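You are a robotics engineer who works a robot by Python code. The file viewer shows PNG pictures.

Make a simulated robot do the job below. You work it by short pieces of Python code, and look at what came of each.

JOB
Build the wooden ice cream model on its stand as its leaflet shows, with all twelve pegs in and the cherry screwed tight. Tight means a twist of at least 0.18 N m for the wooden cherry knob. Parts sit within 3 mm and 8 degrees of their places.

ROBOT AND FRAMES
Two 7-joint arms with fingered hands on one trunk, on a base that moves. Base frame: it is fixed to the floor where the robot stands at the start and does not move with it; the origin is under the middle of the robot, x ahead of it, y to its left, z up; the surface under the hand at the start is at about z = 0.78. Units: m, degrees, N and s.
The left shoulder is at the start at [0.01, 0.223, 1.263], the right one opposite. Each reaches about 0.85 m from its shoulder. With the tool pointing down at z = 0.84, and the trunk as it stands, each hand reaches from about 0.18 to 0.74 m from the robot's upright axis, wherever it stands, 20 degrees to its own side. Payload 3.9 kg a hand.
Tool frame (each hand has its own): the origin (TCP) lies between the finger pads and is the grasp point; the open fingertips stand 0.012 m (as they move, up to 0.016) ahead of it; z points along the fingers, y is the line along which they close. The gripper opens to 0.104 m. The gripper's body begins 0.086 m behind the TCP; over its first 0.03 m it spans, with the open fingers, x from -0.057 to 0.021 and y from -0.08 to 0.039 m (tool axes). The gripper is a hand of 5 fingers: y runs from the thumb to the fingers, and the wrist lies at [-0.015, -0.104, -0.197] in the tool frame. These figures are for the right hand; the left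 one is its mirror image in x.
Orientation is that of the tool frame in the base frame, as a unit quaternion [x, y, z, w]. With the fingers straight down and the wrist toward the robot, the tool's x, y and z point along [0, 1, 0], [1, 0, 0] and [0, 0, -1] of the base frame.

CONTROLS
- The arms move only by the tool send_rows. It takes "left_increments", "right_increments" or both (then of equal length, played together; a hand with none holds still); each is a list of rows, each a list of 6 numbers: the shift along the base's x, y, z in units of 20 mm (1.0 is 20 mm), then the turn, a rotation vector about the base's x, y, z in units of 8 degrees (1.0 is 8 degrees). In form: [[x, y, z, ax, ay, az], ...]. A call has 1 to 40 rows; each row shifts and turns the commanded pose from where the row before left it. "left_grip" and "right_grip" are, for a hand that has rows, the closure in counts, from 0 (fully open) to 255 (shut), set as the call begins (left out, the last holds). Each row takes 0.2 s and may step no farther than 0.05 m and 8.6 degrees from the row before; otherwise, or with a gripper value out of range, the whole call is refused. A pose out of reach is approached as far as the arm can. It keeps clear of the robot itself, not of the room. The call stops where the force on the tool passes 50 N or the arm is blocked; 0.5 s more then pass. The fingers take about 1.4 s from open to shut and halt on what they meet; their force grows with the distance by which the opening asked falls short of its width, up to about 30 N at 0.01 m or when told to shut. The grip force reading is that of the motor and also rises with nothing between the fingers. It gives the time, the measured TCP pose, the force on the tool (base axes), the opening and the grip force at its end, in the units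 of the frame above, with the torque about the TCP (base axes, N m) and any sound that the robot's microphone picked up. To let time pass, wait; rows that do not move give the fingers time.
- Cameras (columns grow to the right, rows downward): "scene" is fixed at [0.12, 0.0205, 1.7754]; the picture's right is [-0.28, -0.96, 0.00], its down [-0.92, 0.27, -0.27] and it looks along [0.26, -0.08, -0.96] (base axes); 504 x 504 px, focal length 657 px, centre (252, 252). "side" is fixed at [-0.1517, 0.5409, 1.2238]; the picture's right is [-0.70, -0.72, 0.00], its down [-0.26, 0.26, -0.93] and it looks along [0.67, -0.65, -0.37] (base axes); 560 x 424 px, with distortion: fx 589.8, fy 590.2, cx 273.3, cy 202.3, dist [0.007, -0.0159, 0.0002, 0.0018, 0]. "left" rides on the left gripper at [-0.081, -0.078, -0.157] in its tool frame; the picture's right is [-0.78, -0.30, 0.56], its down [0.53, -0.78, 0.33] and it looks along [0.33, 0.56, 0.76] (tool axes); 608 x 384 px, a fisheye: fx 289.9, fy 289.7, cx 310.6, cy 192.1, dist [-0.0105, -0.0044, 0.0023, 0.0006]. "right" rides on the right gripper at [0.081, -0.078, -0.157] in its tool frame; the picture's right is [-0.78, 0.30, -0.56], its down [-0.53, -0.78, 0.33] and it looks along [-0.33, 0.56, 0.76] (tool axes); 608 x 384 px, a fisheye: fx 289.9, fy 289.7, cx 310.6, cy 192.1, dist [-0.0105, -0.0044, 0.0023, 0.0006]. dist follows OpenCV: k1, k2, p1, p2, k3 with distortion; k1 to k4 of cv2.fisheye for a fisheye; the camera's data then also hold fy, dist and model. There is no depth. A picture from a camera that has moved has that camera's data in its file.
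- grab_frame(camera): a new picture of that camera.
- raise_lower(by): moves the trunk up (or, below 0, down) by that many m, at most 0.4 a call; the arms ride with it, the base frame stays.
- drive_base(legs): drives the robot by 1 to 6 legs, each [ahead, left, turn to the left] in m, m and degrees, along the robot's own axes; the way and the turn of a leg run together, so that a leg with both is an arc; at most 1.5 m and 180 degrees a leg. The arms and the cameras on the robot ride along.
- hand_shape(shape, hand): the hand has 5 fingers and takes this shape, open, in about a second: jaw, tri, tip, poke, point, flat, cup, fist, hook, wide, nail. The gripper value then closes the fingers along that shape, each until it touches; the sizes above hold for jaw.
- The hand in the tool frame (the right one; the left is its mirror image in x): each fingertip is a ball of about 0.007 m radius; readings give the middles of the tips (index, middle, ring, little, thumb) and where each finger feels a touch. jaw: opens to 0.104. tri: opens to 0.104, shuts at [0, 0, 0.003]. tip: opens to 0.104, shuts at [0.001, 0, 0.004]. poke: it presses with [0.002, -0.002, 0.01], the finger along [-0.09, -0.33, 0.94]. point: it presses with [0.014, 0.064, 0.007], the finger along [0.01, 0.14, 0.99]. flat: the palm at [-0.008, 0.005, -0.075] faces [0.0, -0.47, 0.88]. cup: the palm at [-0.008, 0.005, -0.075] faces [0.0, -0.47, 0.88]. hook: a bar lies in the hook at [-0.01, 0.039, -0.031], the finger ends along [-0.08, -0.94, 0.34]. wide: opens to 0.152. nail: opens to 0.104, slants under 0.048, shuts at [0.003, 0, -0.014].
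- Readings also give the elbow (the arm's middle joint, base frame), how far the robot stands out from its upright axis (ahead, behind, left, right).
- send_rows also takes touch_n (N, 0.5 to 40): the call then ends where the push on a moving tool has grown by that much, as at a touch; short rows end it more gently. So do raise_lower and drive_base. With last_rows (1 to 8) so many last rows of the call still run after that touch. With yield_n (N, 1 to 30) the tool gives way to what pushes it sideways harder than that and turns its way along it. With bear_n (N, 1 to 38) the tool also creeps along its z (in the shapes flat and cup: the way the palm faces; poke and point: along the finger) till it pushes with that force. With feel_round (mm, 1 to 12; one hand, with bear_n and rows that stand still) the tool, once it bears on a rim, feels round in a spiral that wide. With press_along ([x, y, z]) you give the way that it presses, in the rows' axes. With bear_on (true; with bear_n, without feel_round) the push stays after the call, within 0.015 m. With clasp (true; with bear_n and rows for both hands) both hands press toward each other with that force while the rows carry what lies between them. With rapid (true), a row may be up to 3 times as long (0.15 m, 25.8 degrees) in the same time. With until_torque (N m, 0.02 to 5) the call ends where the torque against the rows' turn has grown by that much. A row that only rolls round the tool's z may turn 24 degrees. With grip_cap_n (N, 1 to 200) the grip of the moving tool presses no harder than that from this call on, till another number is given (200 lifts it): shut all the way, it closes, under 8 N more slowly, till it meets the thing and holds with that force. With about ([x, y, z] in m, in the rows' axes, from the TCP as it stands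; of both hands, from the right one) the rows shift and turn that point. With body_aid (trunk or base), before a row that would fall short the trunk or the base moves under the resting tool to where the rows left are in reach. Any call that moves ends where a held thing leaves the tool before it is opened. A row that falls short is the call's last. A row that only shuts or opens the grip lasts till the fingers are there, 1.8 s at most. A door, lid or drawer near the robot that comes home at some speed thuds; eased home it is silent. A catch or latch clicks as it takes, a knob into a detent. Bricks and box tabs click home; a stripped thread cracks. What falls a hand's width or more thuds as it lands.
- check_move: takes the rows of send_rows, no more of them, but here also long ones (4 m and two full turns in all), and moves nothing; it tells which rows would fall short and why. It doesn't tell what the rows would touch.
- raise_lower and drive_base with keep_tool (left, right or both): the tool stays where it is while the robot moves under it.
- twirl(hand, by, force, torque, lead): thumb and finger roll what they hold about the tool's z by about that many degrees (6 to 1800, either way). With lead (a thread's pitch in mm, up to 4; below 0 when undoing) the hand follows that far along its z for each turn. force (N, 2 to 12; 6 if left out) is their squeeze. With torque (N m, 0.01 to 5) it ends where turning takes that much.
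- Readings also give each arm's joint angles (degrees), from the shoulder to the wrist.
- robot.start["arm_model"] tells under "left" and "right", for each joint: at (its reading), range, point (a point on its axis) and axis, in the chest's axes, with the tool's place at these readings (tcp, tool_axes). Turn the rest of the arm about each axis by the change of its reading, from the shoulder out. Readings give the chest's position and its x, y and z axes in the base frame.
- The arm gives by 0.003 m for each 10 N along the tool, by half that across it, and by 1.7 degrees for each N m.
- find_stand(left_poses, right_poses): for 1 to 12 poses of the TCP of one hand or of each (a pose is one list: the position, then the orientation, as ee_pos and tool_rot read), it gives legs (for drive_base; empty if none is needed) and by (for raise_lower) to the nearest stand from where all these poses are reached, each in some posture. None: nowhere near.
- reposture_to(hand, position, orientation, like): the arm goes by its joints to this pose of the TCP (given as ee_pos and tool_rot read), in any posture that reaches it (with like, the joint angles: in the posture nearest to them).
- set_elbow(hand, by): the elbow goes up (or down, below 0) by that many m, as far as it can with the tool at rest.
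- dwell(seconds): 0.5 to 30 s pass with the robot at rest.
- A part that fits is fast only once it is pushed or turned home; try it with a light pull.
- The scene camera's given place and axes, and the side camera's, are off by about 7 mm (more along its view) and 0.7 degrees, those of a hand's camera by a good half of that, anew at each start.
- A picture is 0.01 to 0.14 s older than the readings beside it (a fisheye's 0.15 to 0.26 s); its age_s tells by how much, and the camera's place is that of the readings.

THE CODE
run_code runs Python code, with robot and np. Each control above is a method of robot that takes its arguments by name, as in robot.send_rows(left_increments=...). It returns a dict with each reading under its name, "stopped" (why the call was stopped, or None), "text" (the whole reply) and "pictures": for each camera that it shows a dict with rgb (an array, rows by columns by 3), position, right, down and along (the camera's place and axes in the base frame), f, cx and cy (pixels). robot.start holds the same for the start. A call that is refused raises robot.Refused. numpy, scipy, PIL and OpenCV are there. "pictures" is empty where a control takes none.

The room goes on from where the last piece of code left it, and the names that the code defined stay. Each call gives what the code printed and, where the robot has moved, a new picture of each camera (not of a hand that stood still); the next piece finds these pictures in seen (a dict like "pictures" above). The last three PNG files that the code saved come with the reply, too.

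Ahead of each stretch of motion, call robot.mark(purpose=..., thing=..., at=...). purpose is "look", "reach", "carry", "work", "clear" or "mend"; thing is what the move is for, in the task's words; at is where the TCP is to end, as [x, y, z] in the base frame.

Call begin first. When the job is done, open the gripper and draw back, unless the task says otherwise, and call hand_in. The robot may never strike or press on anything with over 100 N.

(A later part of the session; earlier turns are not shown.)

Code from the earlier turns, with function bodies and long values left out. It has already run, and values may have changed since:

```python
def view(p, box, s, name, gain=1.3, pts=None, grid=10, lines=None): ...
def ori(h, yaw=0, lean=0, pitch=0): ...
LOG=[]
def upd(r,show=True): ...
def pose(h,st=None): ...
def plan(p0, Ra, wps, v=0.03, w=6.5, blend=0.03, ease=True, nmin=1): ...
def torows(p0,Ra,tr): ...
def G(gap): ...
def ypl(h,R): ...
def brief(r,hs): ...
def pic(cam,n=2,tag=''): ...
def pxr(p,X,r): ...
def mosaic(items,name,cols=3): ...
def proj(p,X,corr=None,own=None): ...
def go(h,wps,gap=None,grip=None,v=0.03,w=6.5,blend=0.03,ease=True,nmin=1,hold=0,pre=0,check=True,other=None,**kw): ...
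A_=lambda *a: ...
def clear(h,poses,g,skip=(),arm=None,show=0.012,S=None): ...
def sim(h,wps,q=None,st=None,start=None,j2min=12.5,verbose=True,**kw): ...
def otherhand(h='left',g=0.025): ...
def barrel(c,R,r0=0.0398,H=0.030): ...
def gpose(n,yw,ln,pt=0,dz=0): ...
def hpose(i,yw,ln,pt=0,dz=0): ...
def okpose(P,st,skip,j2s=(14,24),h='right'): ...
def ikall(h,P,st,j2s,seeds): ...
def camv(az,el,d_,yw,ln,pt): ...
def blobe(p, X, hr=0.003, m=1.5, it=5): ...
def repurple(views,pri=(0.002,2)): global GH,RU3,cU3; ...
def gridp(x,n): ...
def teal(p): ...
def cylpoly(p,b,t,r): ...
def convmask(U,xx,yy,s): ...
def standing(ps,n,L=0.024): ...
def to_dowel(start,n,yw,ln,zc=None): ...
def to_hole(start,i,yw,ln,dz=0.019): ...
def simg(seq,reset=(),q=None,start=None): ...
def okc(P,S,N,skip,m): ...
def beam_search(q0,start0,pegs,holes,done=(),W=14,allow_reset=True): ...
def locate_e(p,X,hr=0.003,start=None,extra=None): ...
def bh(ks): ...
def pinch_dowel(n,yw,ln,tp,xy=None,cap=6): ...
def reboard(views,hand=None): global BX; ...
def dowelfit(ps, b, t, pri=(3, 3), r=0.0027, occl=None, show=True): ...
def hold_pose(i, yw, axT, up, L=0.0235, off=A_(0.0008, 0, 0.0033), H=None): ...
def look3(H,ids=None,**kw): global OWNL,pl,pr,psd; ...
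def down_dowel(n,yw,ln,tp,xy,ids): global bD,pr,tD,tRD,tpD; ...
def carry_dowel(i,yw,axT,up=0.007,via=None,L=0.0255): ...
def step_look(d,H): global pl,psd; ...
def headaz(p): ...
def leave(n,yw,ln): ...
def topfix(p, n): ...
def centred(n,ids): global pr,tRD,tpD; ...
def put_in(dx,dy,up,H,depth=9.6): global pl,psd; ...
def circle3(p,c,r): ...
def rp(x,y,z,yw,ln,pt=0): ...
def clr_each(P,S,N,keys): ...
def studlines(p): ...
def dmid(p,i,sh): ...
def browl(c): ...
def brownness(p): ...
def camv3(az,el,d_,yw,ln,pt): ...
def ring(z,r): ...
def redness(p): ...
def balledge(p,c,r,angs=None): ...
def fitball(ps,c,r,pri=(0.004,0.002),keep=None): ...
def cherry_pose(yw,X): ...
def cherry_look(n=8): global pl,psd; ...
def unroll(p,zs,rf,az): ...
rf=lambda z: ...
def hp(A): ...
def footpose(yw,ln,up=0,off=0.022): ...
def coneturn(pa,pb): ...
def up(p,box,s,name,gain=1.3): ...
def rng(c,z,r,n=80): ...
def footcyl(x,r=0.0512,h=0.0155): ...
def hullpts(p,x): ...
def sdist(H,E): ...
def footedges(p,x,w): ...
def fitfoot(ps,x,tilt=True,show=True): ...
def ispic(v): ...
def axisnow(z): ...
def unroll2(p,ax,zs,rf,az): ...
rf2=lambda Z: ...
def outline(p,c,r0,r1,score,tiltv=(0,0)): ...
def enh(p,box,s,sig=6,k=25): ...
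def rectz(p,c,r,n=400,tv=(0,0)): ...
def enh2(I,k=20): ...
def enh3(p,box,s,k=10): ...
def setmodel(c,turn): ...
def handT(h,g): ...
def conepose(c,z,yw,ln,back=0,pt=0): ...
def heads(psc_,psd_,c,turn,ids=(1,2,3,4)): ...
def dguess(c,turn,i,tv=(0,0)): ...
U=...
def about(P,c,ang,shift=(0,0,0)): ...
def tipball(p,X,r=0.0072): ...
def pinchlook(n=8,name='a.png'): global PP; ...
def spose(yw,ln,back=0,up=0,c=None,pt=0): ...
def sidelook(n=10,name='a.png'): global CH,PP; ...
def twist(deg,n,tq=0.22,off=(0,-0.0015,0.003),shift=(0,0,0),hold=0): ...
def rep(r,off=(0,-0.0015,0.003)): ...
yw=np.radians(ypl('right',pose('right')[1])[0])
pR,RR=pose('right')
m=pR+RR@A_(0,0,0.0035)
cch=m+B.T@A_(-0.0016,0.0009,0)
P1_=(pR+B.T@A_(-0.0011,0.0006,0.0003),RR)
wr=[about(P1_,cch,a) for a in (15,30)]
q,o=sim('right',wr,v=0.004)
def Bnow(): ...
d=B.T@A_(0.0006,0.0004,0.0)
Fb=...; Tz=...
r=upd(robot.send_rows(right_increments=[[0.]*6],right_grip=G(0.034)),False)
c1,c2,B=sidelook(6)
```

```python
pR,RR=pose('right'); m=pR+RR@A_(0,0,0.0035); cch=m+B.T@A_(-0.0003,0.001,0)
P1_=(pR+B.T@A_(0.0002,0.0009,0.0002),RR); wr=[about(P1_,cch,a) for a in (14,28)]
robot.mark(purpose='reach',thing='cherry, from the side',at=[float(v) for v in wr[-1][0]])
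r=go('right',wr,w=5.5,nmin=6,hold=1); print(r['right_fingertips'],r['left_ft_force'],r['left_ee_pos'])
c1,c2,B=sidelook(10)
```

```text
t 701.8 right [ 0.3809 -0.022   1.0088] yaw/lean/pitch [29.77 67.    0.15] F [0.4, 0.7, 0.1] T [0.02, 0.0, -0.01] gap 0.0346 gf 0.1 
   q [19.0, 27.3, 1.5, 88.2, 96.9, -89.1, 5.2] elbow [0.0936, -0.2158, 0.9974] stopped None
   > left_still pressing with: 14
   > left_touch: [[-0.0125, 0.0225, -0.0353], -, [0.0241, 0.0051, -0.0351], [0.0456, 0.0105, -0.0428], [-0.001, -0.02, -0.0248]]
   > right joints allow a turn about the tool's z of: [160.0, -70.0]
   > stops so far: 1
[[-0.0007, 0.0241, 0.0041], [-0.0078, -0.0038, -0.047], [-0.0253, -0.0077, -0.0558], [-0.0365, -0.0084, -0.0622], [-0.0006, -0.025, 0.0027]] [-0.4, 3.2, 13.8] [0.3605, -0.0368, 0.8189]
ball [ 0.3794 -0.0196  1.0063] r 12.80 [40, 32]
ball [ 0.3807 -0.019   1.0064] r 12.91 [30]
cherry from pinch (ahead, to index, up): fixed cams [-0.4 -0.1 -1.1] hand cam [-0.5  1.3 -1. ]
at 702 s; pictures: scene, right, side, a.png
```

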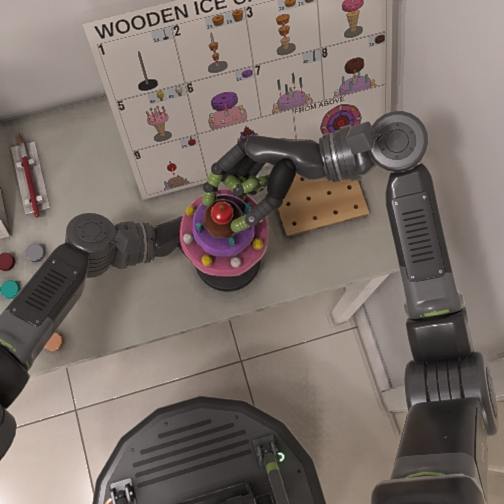

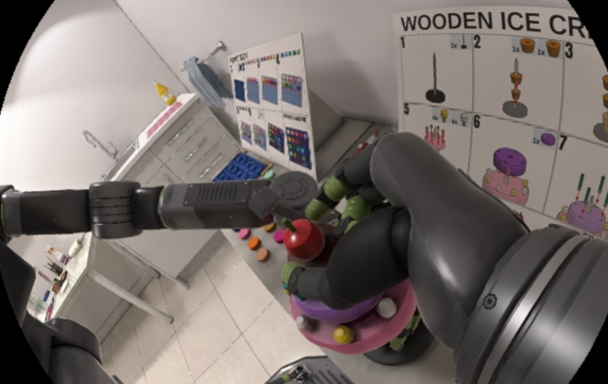

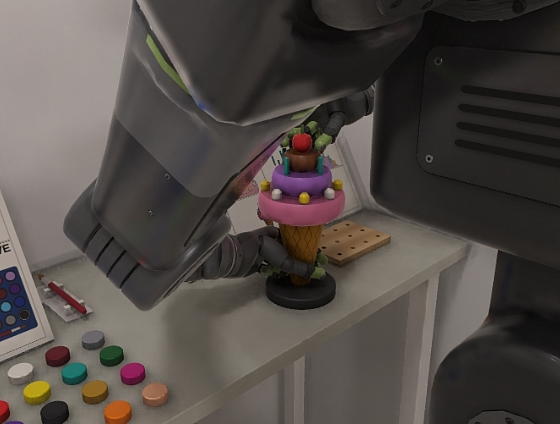

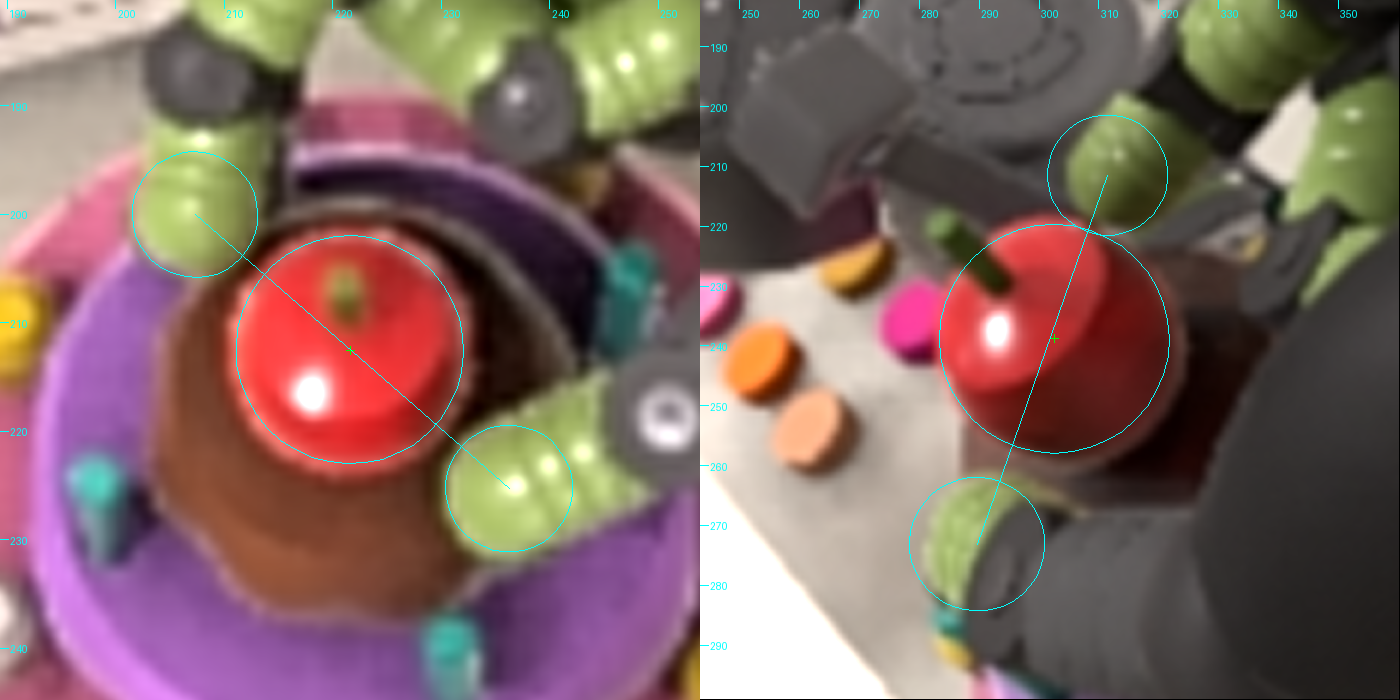

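```python
d=B.T@A_(0.0009,0.0002,0.0)
robot.mark(purpose='work',thing='cherry: screw it tight',at=[float(v) for v in pose('right')[0]+d])
r=upd(robot.send_rows(right_increments=[[d[0]/0.02,d[1]/0.02,0,0,0,0]]+[[0.]*6]*4,right_grip=G(0.0128),grip_cap_n=21),False); rep(r)
Tz=0
for deg,n in ((20,8),(7,3)):
    Fb=Bnow()@np.array(r['right_ft_force'])
    if abs(Fb[0])>5 or r['right_finger_gap']<0.0175 or r['stopped']: break
    r=twist(deg,n,tq=float(max(0.07,0.28-Tz)),off=(0,-0.0005,0.003),shift=Bnow().T@A_(0,-0.0004,0))
    Tz=r['right_ft_torque'][2]
    if Tz>=0.255: break
r=upd(robot.send_rows(right_increments=[[0.]*6],right_grip=G(0.04)),False); rep(r)
c1,c2,B=sidelook(6); hh=heads(PP['scene'],PP['side'],(0.379,-0.019),3,ids=(1,2,3,4,5))
```

```text
t 703.7 [ 0.3805 -0.0211  1.0098] [29.9 67.1 -0.3] F(ahead,idx,up) [ 2.  -0.1  5.2] mean [-2.24, 2.54, 6.71] T [ 0.129 -0.155  0.063] gf 20.9 gap 0.0212 | L [-0.8, 1.3, 14.4] [0.55, -0.73, 0.09] None
   tips [[0.0022, 0.015, 0.0035], [-0.0018, -0.0193, 0.0021]] touch [[0.001, 0.012, 0.0032], None, None, None, [-0.0024, -0.0153, 0.0024]] []
t 706.2 [ 0.3794 -0.0227  1.0067] [10.1 66.6  0.3] F(ahead,idx,up) [-1.7 -0.9 -8.2] mean None T [ 0.032 -0.045  0.155] gf 21.1 gap 0.0205 | L [-2.9, 5.1, 15.0] [0.57, -0.69, 0.26] None
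   tips [[0.0007, 0.017, 0.0041], [0.0006, -0.0173, 0.0016]] touch [[0.0016, 0.0132, 0.0024], None, None, None, [0.0012, -0.0133, 0.0006]] []
t 707.3 [ 0.3776 -0.0212  1.0066] [ 3.  66.7  0. ] F(ahead,idx,up) [-0.2 -0.5 -6.8] mean None T [ 0.028 -0.079  0.208] gf 20.6 gap 0.0201 | L [-1.0, 2.7, 13.2] [0.47, -0.72, 0.05] None
   tips [[0.0012, 0.0171, 0.0038], [0.0006, -0.0173, 0.0016]] touch [[0.0008, 0.0133, 0.0024], None, None, None, [0.0004, -0.0114, 0.0015]] []
t 709.2 [ 0.3768 -0.0211  1.0068] [ 3.  66.7  0. ] F(ahead,idx,up) [0.3 0.6 0.2] mean [-0.45, -0.19, -1.43] T [-0.021  0.     0.032] gf 0.0 gap 0.0399 | L [-1.6, 2.8, 14.8] [0.61, -0.82, 0.1] None
   tips [[-0.0006, 0.0271, 0.0037], [0.0004, -0.0271, 0.003]] touch None []
ball [ 0.3793 -0.0193  1.0063] r 12.78 [40, 31]
ball [ 0.378  -0.0203  1.0077] r 13.01 [36]
cherry from pinch (ahead, to index, up): fixed cams [-1.5  2.6  0.9] hand cam [-2.5  1.2  2.3]
ring centre [ 0.3801 -0.0184] turn 0.7 res [ 4.6 -0.7 -1.1 -1.1 -1.7  2.8 -1.3 -0.4 -0.4 -0.7]
at 709 s; pictures: scene, right, side, a.png
```

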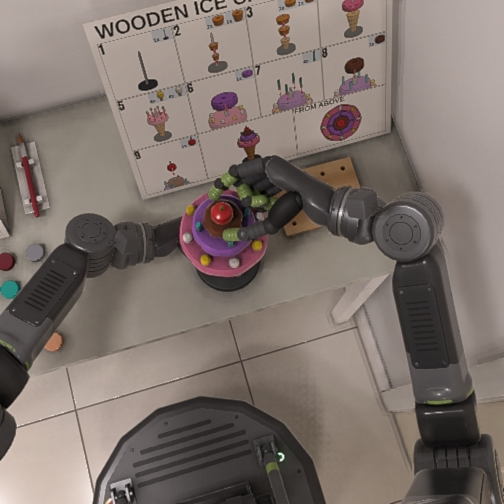

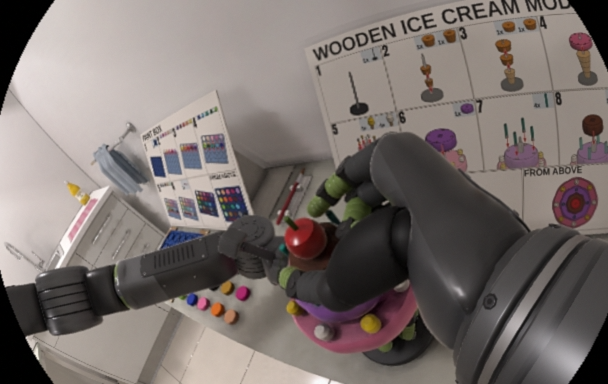

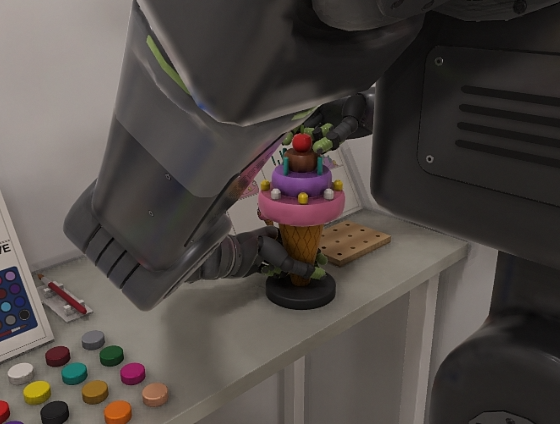

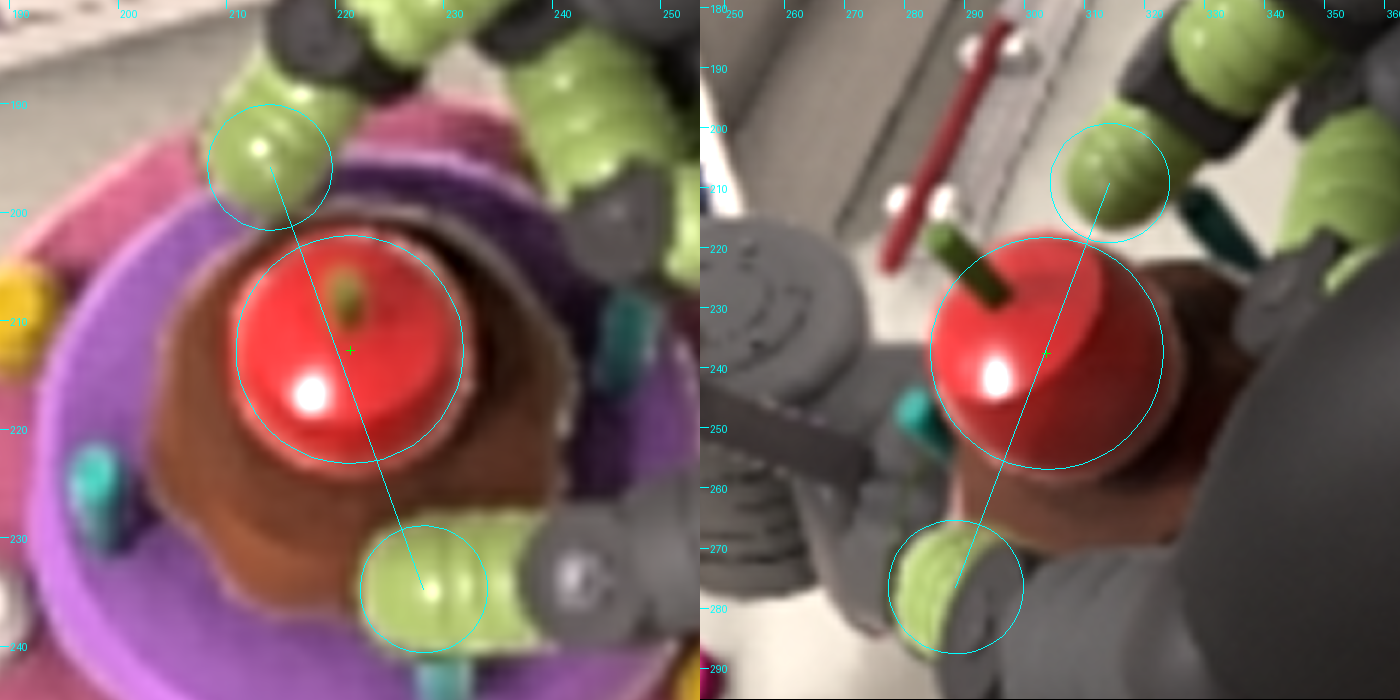

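```python
print(set(k for L in LOG for k in L.keys() if not k.startswith(('left_','right_'))))
pR,RR=pose('right'); m=pR+RR@A_(0,0,0.0035); cch=m+B.T@A_(-0.0013,0.0018,0)
P1_=(pR+B.T@A_(-0.0009,0.0017,0.0008),RR); wr=[about(P1_,cch,a) for a in (14,28)]
robot.mark(purpose='reach',thing='cherry, from the side',at=[float(v) for v in wr[-1][0]])
r=go('right',wr,w=5.5,nmin=6,hold=1,gap=0.034); print(r['right_fingertips'],r['left_ft_force'],r['left_ee_pos'])
c1,c2,B=sidelook(10)
```

```text
{"left joints allow a turn about the tool's z of", 'stopped in row 8 (right hand)', 'chest axes', 't', 'text', 'stopped in row 7 (right hand)', 'stopped in row 4 (right hand)', 'the right forearm leant on something, up to 9 N', 'stopped in row 8 (left hand)', 'stopped in row 3 (right hand)', 'stopped in row 2 (right hand)', 'stands out', 'stopped in row 19 (right hand)', 'stopped in row 11 (left hand)', 'stopped in row 18 (left hand)', 'robot x, y, heading', 'heard', 'strokes', "right joints allow a turn about the tool's z of", 'chest position', 'stopped in row 1 (right hand)', 'stopped', 'the right forearm leant on something, up to 18 N', 'stopped in row 6 (right hand)', 'stops so far', 'stopped in row 13 (right hand)', 'fingers rolled', 'stopped in row 12 (right hand)', 'stopped in row 4 (left hand)', 'stopped in row 6 (left hand)', 'stopped in row 5 (left hand)', 'trunk travel left (down, up)'}
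t 711.3 right [ 0.3832 -0.0216  1.0071] yaw/lean/pitch [30.93 66.67  0.48] F [0.6, -0.3, 0.0] T [0.01, 0.01, 0.0] gap 0.0326 gf 0.0 
   q [20.3, 28.0, 0.0, 87.0, 97.6, -89.3, 4.7] elbow [0.0971, -0.2166, 0.9987] stopped None
   > left_still pressing with: 14
   > left_touch: [[-0.0127, 0.0234, -0.0362], -, [0.0249, 0.0035, -0.0378], [0.0464, 0.0109, -0.0431], [-0.0016, -0.0203, -0.0253]]
   > right joints allow a turn about the tool's z of: [160.0, -70.0]
   > stops so far: 1
[[-0.0001, 0.0239, 0.0039], [-0.0097, -0.0039, -0.0467], [-0.0247, -0.0068, -0.056], [-0.0364, -0.0082, -0.0623], [-0.0003, -0.0257, 0.0023]] [-0.5, 1.9, 14.2] [0.3602, -0.0368, 0.8193]
ball [ 0.3788 -0.0192  1.0065] r 12.76 [40, 34]
ball [ 0.3801 -0.0192  1.0072] r 12.93 [32]
cherry from pinch (ahead, to index, up): fixed cams [ 1.1 -2.5  0.8] hand cam [ 0.5 -1.4  1.5]
at 711 s; pictures: scene, right, side, a.png
```

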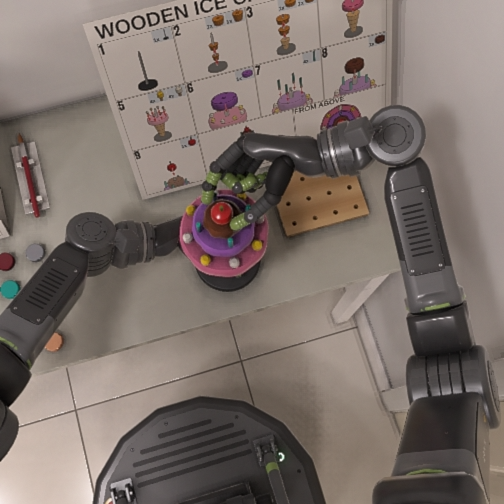

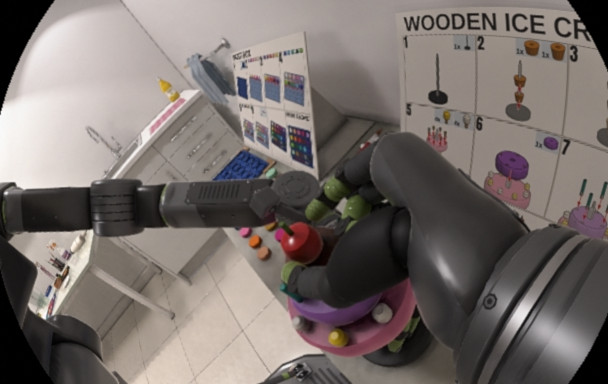

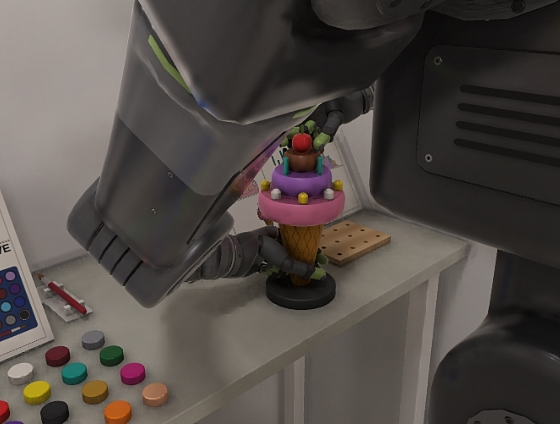

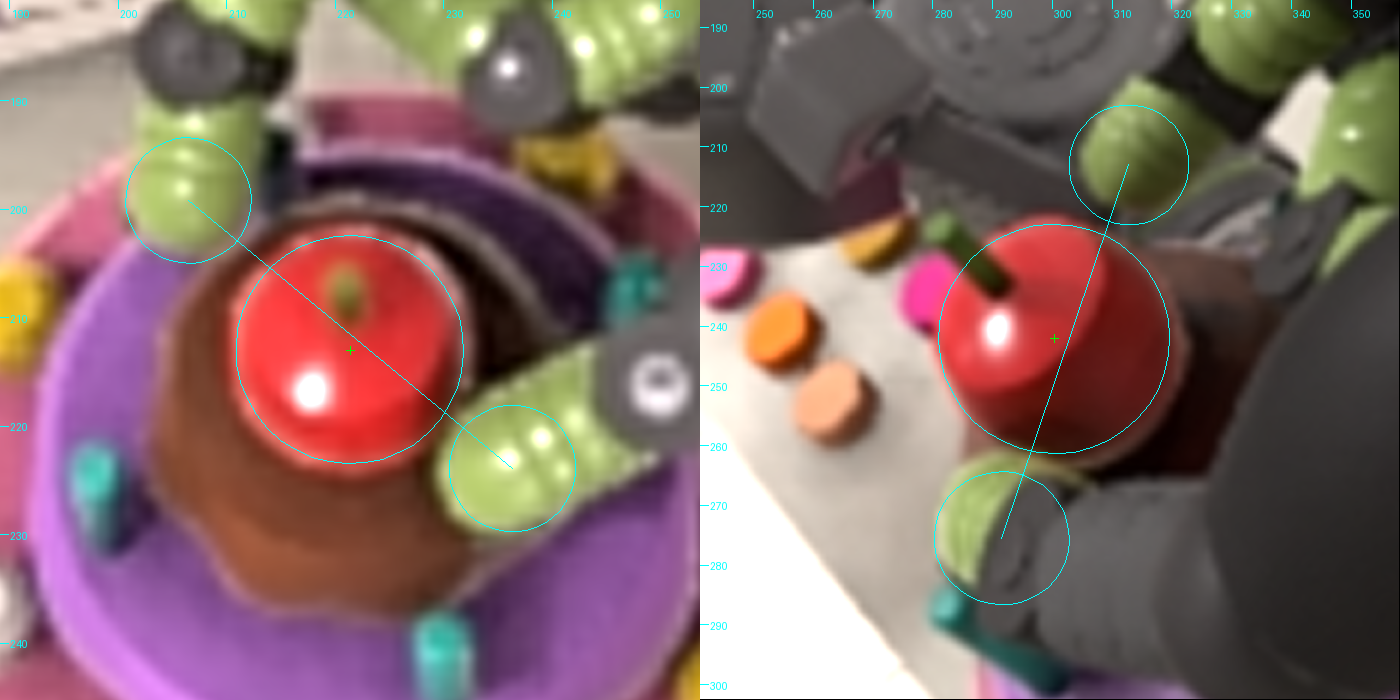

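```python
print([(L['t'],L['heard']) for L in LOG if 'heard' in L])
d=B.T@A_(0.0016,-0.0017,0.0004)
robot.mark(purpose='work',thing='cherry: check that it is tight',at=[float(v) for v in pose('right')[0]+d])
r=upd(robot.send_rows(right_increments=[[d[0]/0.04,d[1]/0.04,d[2]/0.04,0,0,0]]*2),False)
r=upd(robot.send_rows(right_increments=[[0.]*6]*4,right_grip=G(0.0145),grip_cap_n=16),False); rep(r)
Tz=0; RES=[]
for deg,n in ((12,5),(5,2),(4,2),(4,2),(4,2)):
    Fb=Bnow()@np.array(r['right_ft_force'])
    if abs(Fb[0])>5 or r['right_finger_gap']<0.0175 or r['stopped']: break
    r=twist(deg,n,tq=0.3,off=(0,-0.0005,0.003),shift=Bnow().T@A_(0,np.clip(Fb[1],-2,2)*0.0002,0),hold=3)
    Tz=r['right_ft_torque'][2]
    if Tz>=0.2:
        for i in range(2): r=upd(robot.dwell(seconds=0.5),False); rep(r); RES.append(r['right_ft_torque'][2])
        if np.mean(RES[-2:])>=0.2: break
r=upd(robot.send_rows(right_increments=[[0.]*6],right_grip=G(0.044)),False); rep(r)
c1,c2,B=sidelook(6); hh=heads(PP['scene'],PP['side'],(0.379,-0.019),0,ids=(1,2,3,4,5))
```

```text
[(184.8, 'thud, thud')]
t 715.1 [ 0.3805 -0.0214  1.0089] [30.8 66.7  0.6] F(ahead,idx,up) [-4.   0.5  0.5] mean [0.83, -0.9, 0.07] T [-0.037 -0.018  0.015] gf 12.2 gap 0.0204 | L [-1.3, 2.8, 13.8] [0.5, -0.76, 0.07] None
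   tips [[0.0003, 0.0175, 0.004], [0.0006, -0.02, 0.0035]] touch [[0.0007, 0.0136, 0.0045], None, None, None, [0.0001, -0.0132, 0.0041]] []
t 717.9 [ 0.3791 -0.0217  1.0072] [19.  66.7  0.3] F(ahead,idx,up) [0.4 0.4 0.5] mean [0.44, -0.37, -0.88] T [-0.022 -0.031  0.082] gf 9.7 gap 0.021 | L [0.7, 1.2, 12.5] [0.43, -0.75, -0.05] None
   tips [[0.0003, 0.0175, 0.004], [0.0, -0.0194, 0.0023]] touch [[0.0013, 0.0132, 0.0029], None, None, None, [0.0013, -0.0128, 0.0032]] []
t 719.4 [ 0.3795 -0.0221  1.0073] [13.7 66.6  0.4] F(ahead,idx,up) [-0.2 -0.  -0.7] mean [0.14, -0.46, -0.98] T [-0.018  0.001  0.01 ] gf 7.0 gap 0.0207 | L [-1.0, 2.4, 12.9] [0.53, -0.69, 0.13] None
   tips [[0.0003, 0.0175, 0.004], [0.0014, -0.0188, 0.0037]] touch [[0.0021, 0.0129, 0.0036], None, None, None, [0.0009, -0.014, 0.0017]] []
t 720.9 [ 0.3789 -0.0218  1.0074] [ 9.9 66.6  0.4] F(ahead,idx,up) [-0.2 -0.5 -0.2] mean [-0.2, -0.05, -0.24] T [ 0.001  0.01  -0.002] gf 7.1 gap 0.0205 | L [0.6, 0.9, 13.0] [0.44, -0.72, -0.01] None
   tips [[0.0003, 0.0175, 0.004], [0.0014, -0.0188, 0.0037]] touch [[0.0013, 0.0131, 0.0039], None, None, None, [0.0002, -0.0123, 0.0018]] []
t 722.1 [ 0.3792 -0.0229  1.0105] [ 6.2 66.6  0.5] F(ahead,idx,up) [ 0.2 -0.2  0.8] mean [0.78, 0.69, 0.03] T [-0.012  0.058  0.07 ] gf 6.9 gap 0.0208 | L [-0.1, 0.9, 13.9] [0.48, -0.79, -0.02] None
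   tips [[0.0003, 0.0175, 0.004], [0.0005, -0.0189, 0.0036]] touch [[0.0006, 0.0132, 0.0044], None, None, None, [0.0014, -0.0129, 0.003]] []
t 723.2 [ 0.3784 -0.0208  1.0096] [ 1.9 66.8  0.3] F(ahead,idx,up) [ 0.4  1.1 -0.8] mean [0.86, 0.5, -0.45] T [-0.038  0.053  0.084] gf 7.5 gap 0.022 | L [-0.9, -0.4, 14.5] [0.5, -0.84, -0.03] None
   tips [[0.0003, 0.0175, 0.004], [0.0001, -0.0188, 0.0024]] touch [[0.0011, 0.0125, 0.003], None, None, None, [0.0006, -0.0135, 0.0029]] []
t 724.9 [ 0.3777 -0.0212  1.0095] [ 1.8 66.8  0.2] F(ahead,idx,up) [ 0.4  0.2 -0.2] mean [0.19, 0.09, -0.54] T [-0.02   0.031  0.001] gf 0.1 gap 0.0438 | L [-0.3, 0.0, 14.1] [0.46, -0.79, -0.05] None
   tips [[0.0003, 0.0288, 0.0045], [-0.0006, -0.0296, 0.0024]] touch None []
ball [ 0.3792 -0.0195  1.0063] r 12.68 [40, 31]
ball [ 0.3791 -0.02    1.0077] r 12.98 [35]
cherry from pinch (ahead, to index, up): fixed cams [-1.6  1.6 -1.9] hand cam [-2.   1.4 -0.4]
ring centre [ 0.3805 -0.0186] turn 1.0 res [ 4.6 -0.8 -1.5 -1.4 -0.9  2.2 -1.6 -0.2 -0.2 -0.3]
at 725 s; pictures: scene, right, side, a.png
```

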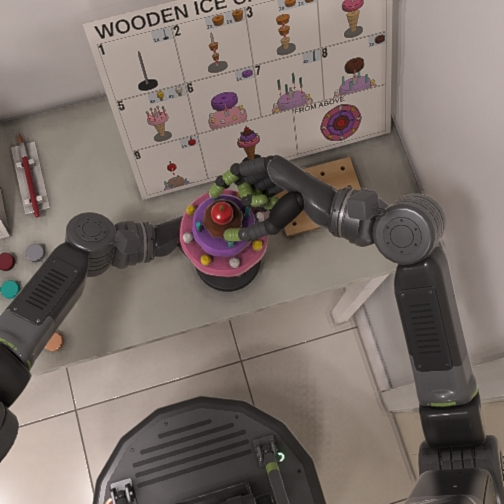

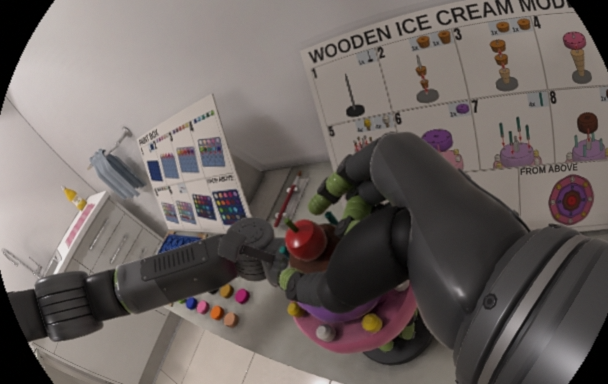

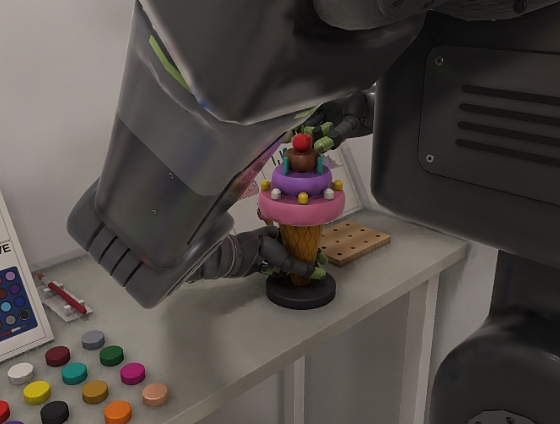

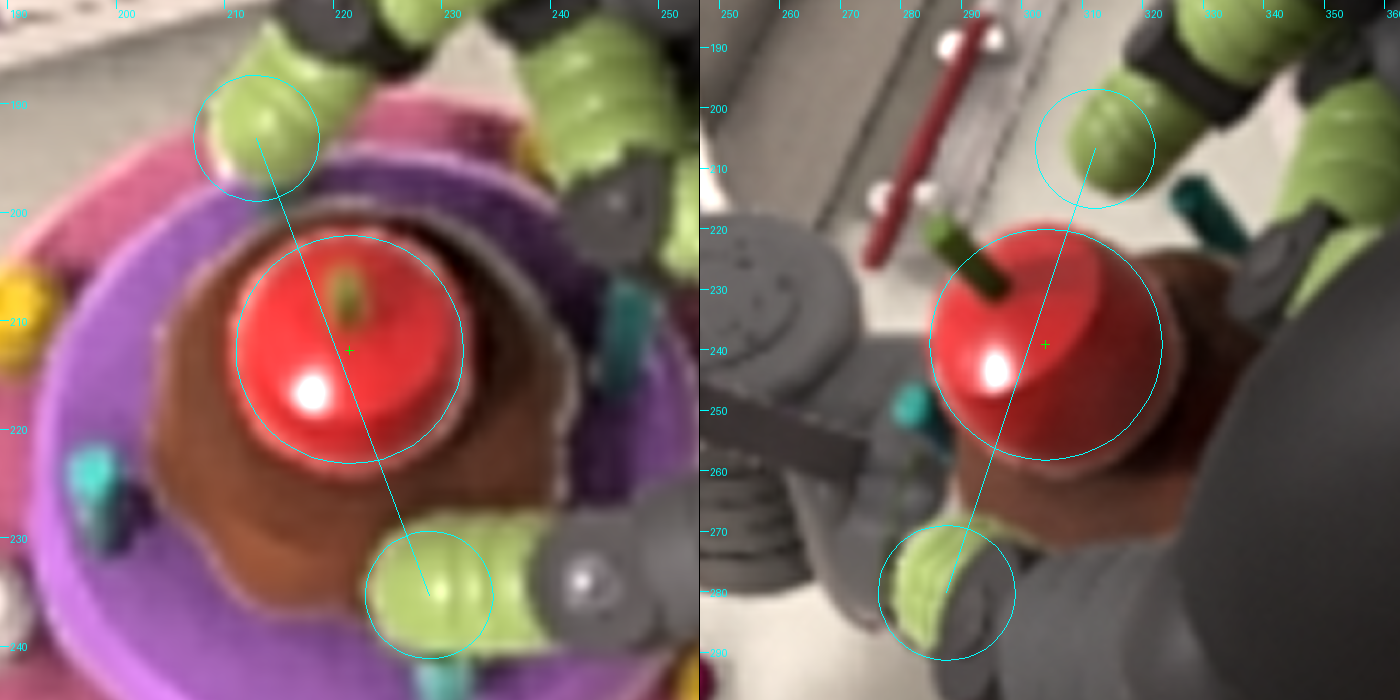

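```python
CH=A_(0.3792,-0.0195,1.0066); setmodel(CH,1); otherhand('right',0.044)
pL,RL=pose('left'); a=A_(np.cos(np.radians(43)),np.sin(np.radians(43)),0)
print(ypl('left',RL),pL,(A_(CH[0],CH[1],pL[2])-pL)@RL)
LV4=(A_(0.448,0.02,0.877),ori('left',-42,55,-11))
wl=[(pL+A_(0,0,0.008)+a*0.002,RL),(pL+A_(0,0,0.014)+a*0.05,RL),LV4]
q,o=sim('left',wl,v=0.005,blend=0.008); pl_=plan(pL,RL,wl,v=0.005,blend=0.008); clear('left',pl_[3:],0.066,arm=o[3:],S=handT('left',0.066),show=0.02)
for P in pl_[:14:2]: S,N=handT('left',0.066); print(np.round(P[0],3),clr_each(P,S,N,['cone','foot','pink']))
```

```text
[-46.9552  64.3124   0.3279] [ 0.36   -0.0367  0.8194] [ 0.0112  0.0005 -0.0232]
sim end q [ 50.   4. -68.  42. 130. -47. -38.] elbow [0.234 0.384 1.061] | min elbow edge y 0.249 at x 0.23 min wrist y 0.165 limit margin [112  15  76  17  32  55 134]
   clear: [('foot', 2.5, 'curled', 0), ('cone', 4.1, 'curled', 0), ('pink', 17.3, 'palm', 0), ('table', 18.4, 'curled', 0)]
[ 0.36  -0.036  0.822] [('cone', -3.5, 'curl'), ('foot', -4.2, 'curl'), ('pink', 20.5, 'palm')]
[ 0.365 -0.032  0.827] [('cone', 0.5, 'curl'), ('foot', 1.3, 'curl'), ('pink', 16.7, 'palm')]
[ 0.371 -0.026  0.829] [('cone', 8.3, 'curl'), ('foot', 3.1, 'curl'), ('pink', 18.6, 'palm')]
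[ 0.378 -0.02   0.83 ] [('cone', 12.8, 'inde'), ('foot', 6.7, 'curl'), ('pink', 21.3, 'palm')]
[ 0.385 -0.013  0.831] [('cone', 12.1, 'inde'), ('foot', 13.9, 'curl'), ('pink', 24.6, 'inde')]
[ 0.392 -0.007  0.833] [('cone', 13.6, 'inde'), ('foot', 20.0, 'midd'), ('pink', 27.7, 'inde')]
[ 0.399 -0.002  0.836] [('cone', 17.3, 'inde'), ('foot', 23.7, 'midd'), ('pink', 29.7, 'inde')]
at 725 s; pictures: none, as the robot has not moved
```

```python
wl=[(pL+A_(0,0,0.011)+a*0.002,RL),(pL+A_(0,0,0.018)+a*0.05,RL),LV4]
rows=[[0,0,0.15,0,0,0],[0.03,0.03,0.25,0,0,0],[0.043,0.038,0.15,0,0,0]]
rows+=torows(wl[0][0],wl[0][1],plan(wl[0][0],wl[0][1],wl[1:],v=0.014,blend=0.012)); print(len(rows))
robot.mark(purpose='clear',thing='cone',at=[float(v) for v in LV4[0]])
r=upd(robot.send_rows(left_increments=rows,left_grip=G(0.066)),False); brief(r,['left'])
P15={c:pic(c,10) for c in ['side','scene','left','right']}
xf=fitfoot([P15['side'],P15['scene']],[0.378,-0.0185,0,0],show=False)
view(P15['side'],(225,100,385,320),5.5,'a.png',1.7); view(P15['scene'],(165,170,285,300),7,'b.png',1.5); view(P15['left'],(250,0,608,384),3,'c.png',1.6)
```

```text
13
t 728.5 left [0.4455 0.0247 0.8676] yaw/lean/pitch [-41.61  56.33  -9.87] F [-1.0, 0.8, 0.7] T [0.0, -0.04, 0.03] gap 0.0664 gf 0.0 
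   q [49.8, 3.8, -68.6, 40.2, 132.0, -47.6, -39.1] elbow [0.232, 0.385, 1.0596] stopped None
   > left joints allow a turn about the tool's z of: [10.0, -110.0]
   > stops so far: 1
foot [ 0.3777 -0.0186] tilt [-0.48  0.43] [(79, 0.24), (42, 0.23)]
at 729 s; pictures: scene, left, side, a.png, b.png, c.png
```

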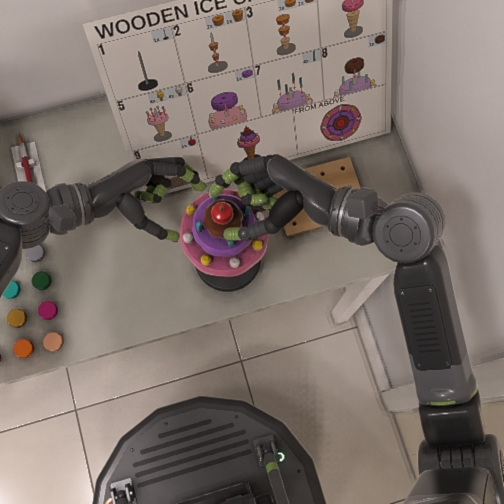

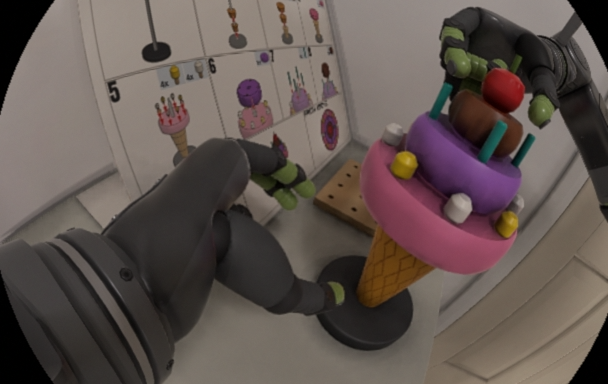

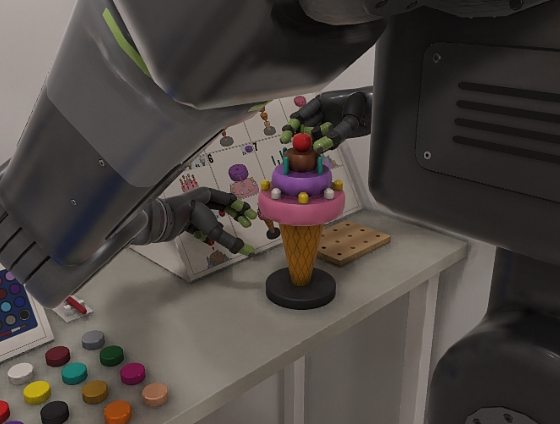

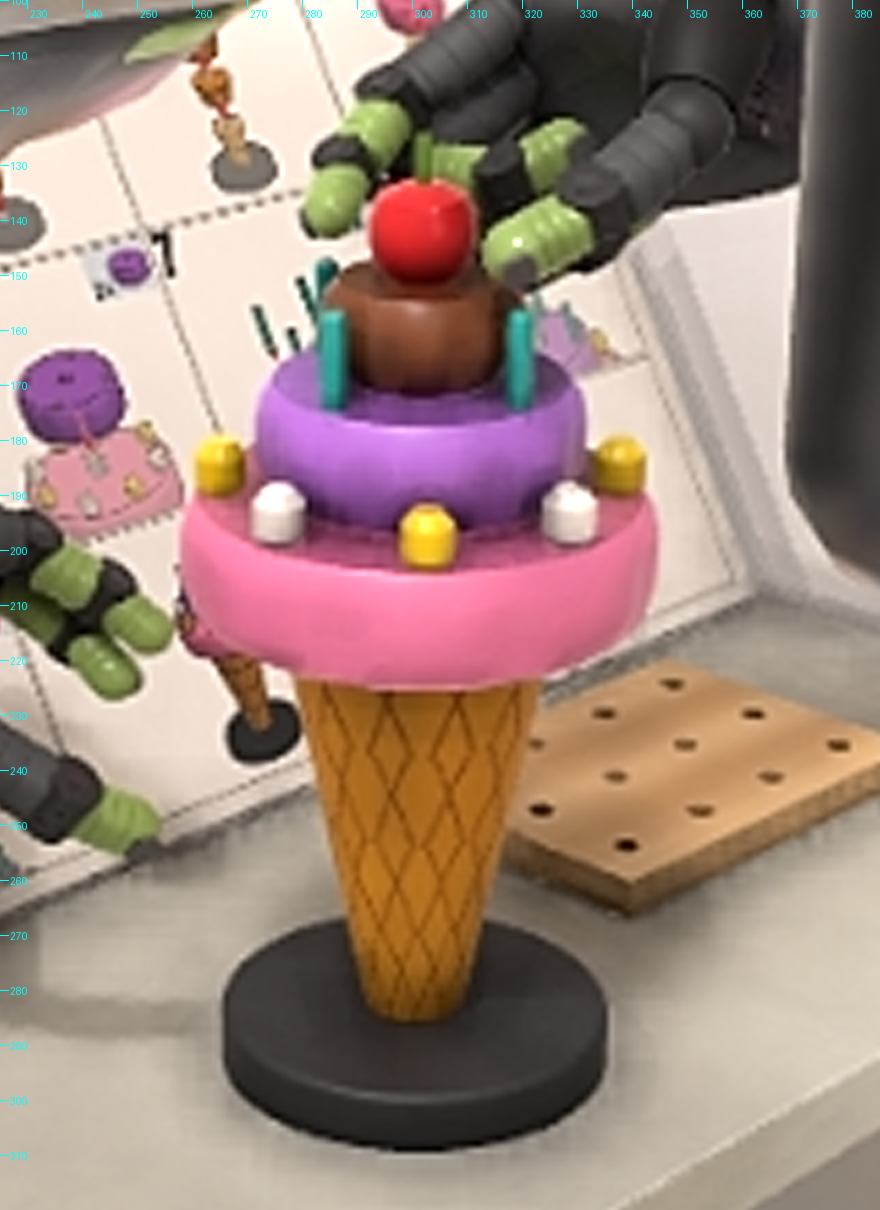

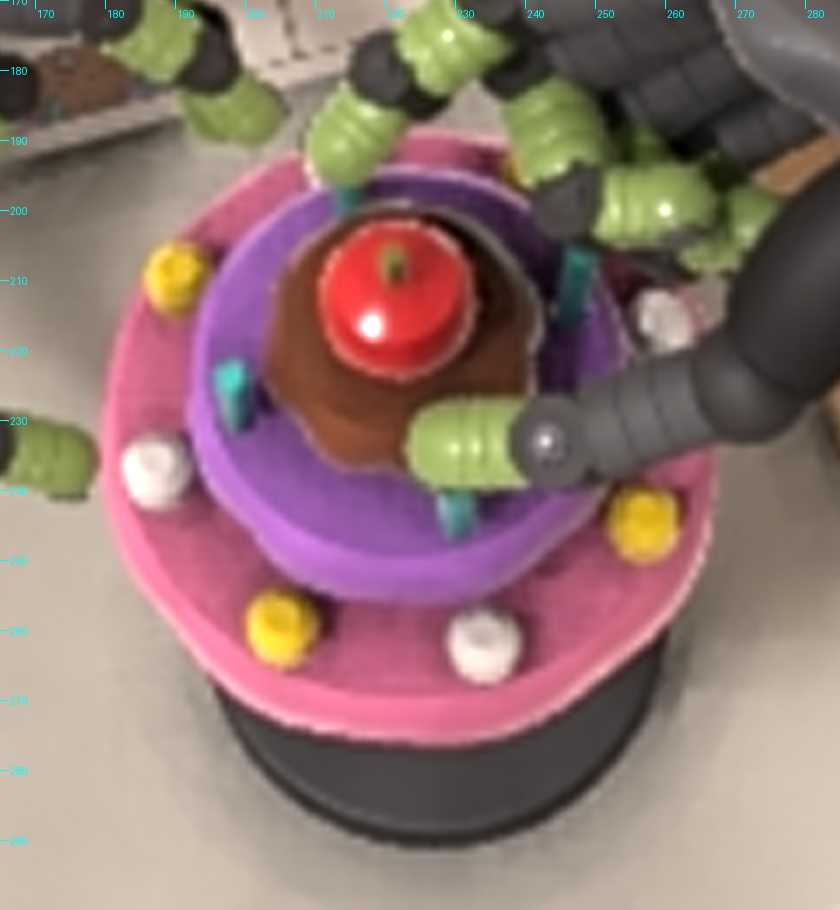

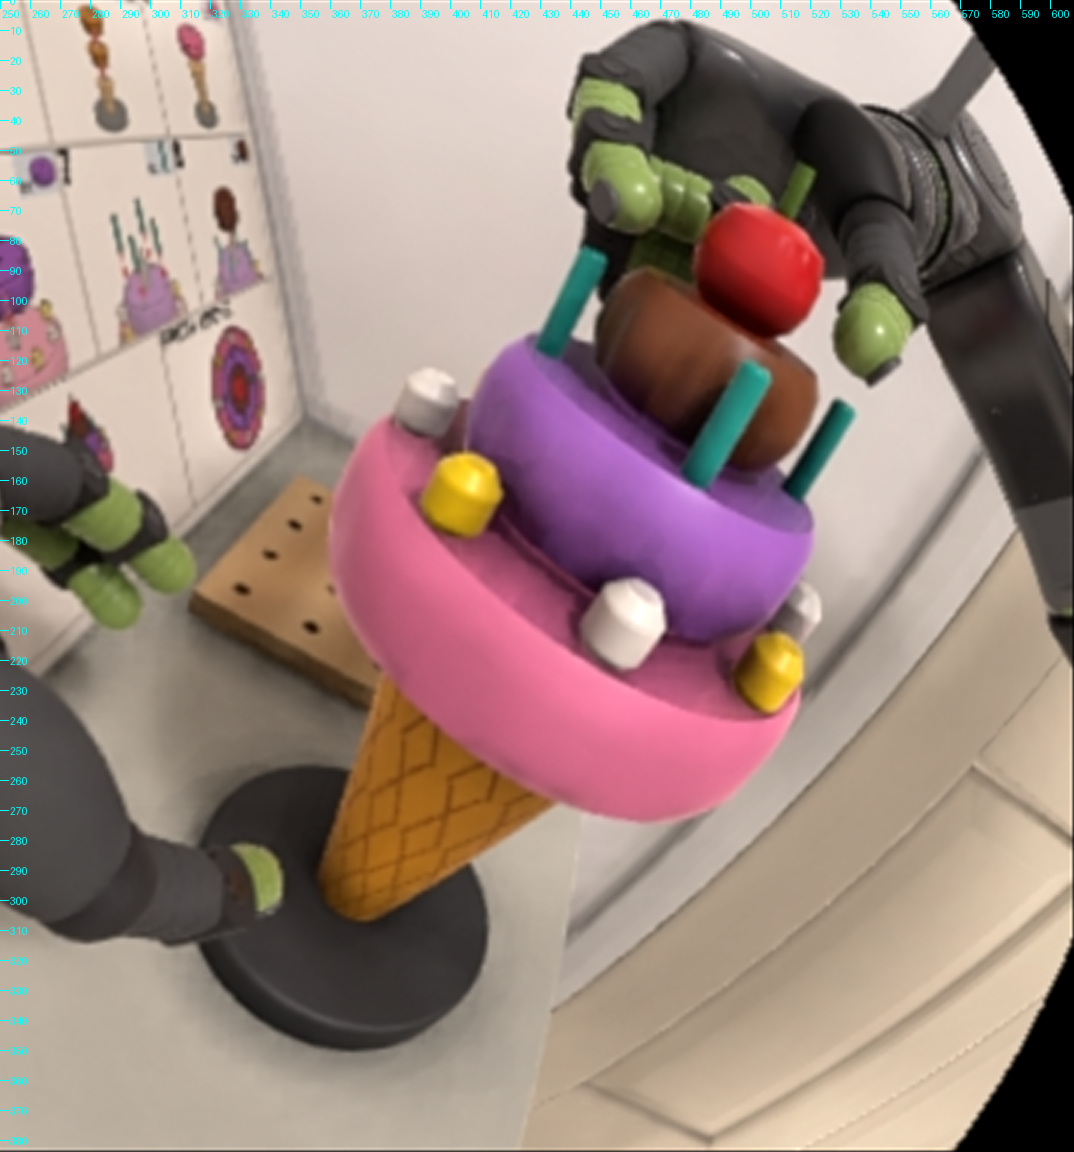

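```python
cP=(0.3790,-0.0195); items=[]
for i in range(4):
    b,t=dguess(cP,2,i)
    for k in ('side','scene','right','left'):
        p=P15[k]; items.append((p,proj(p,(b+t)/2)[0],pxr(p,b,0.022),1.7,dict(grid=0,lines=[np.vstack([U:=cylpoly(p,b,t,0.0027),U[:1]])])))
mosaic(items,'a.png',4)
```

```text
at 729 s; pictures: a.png
```

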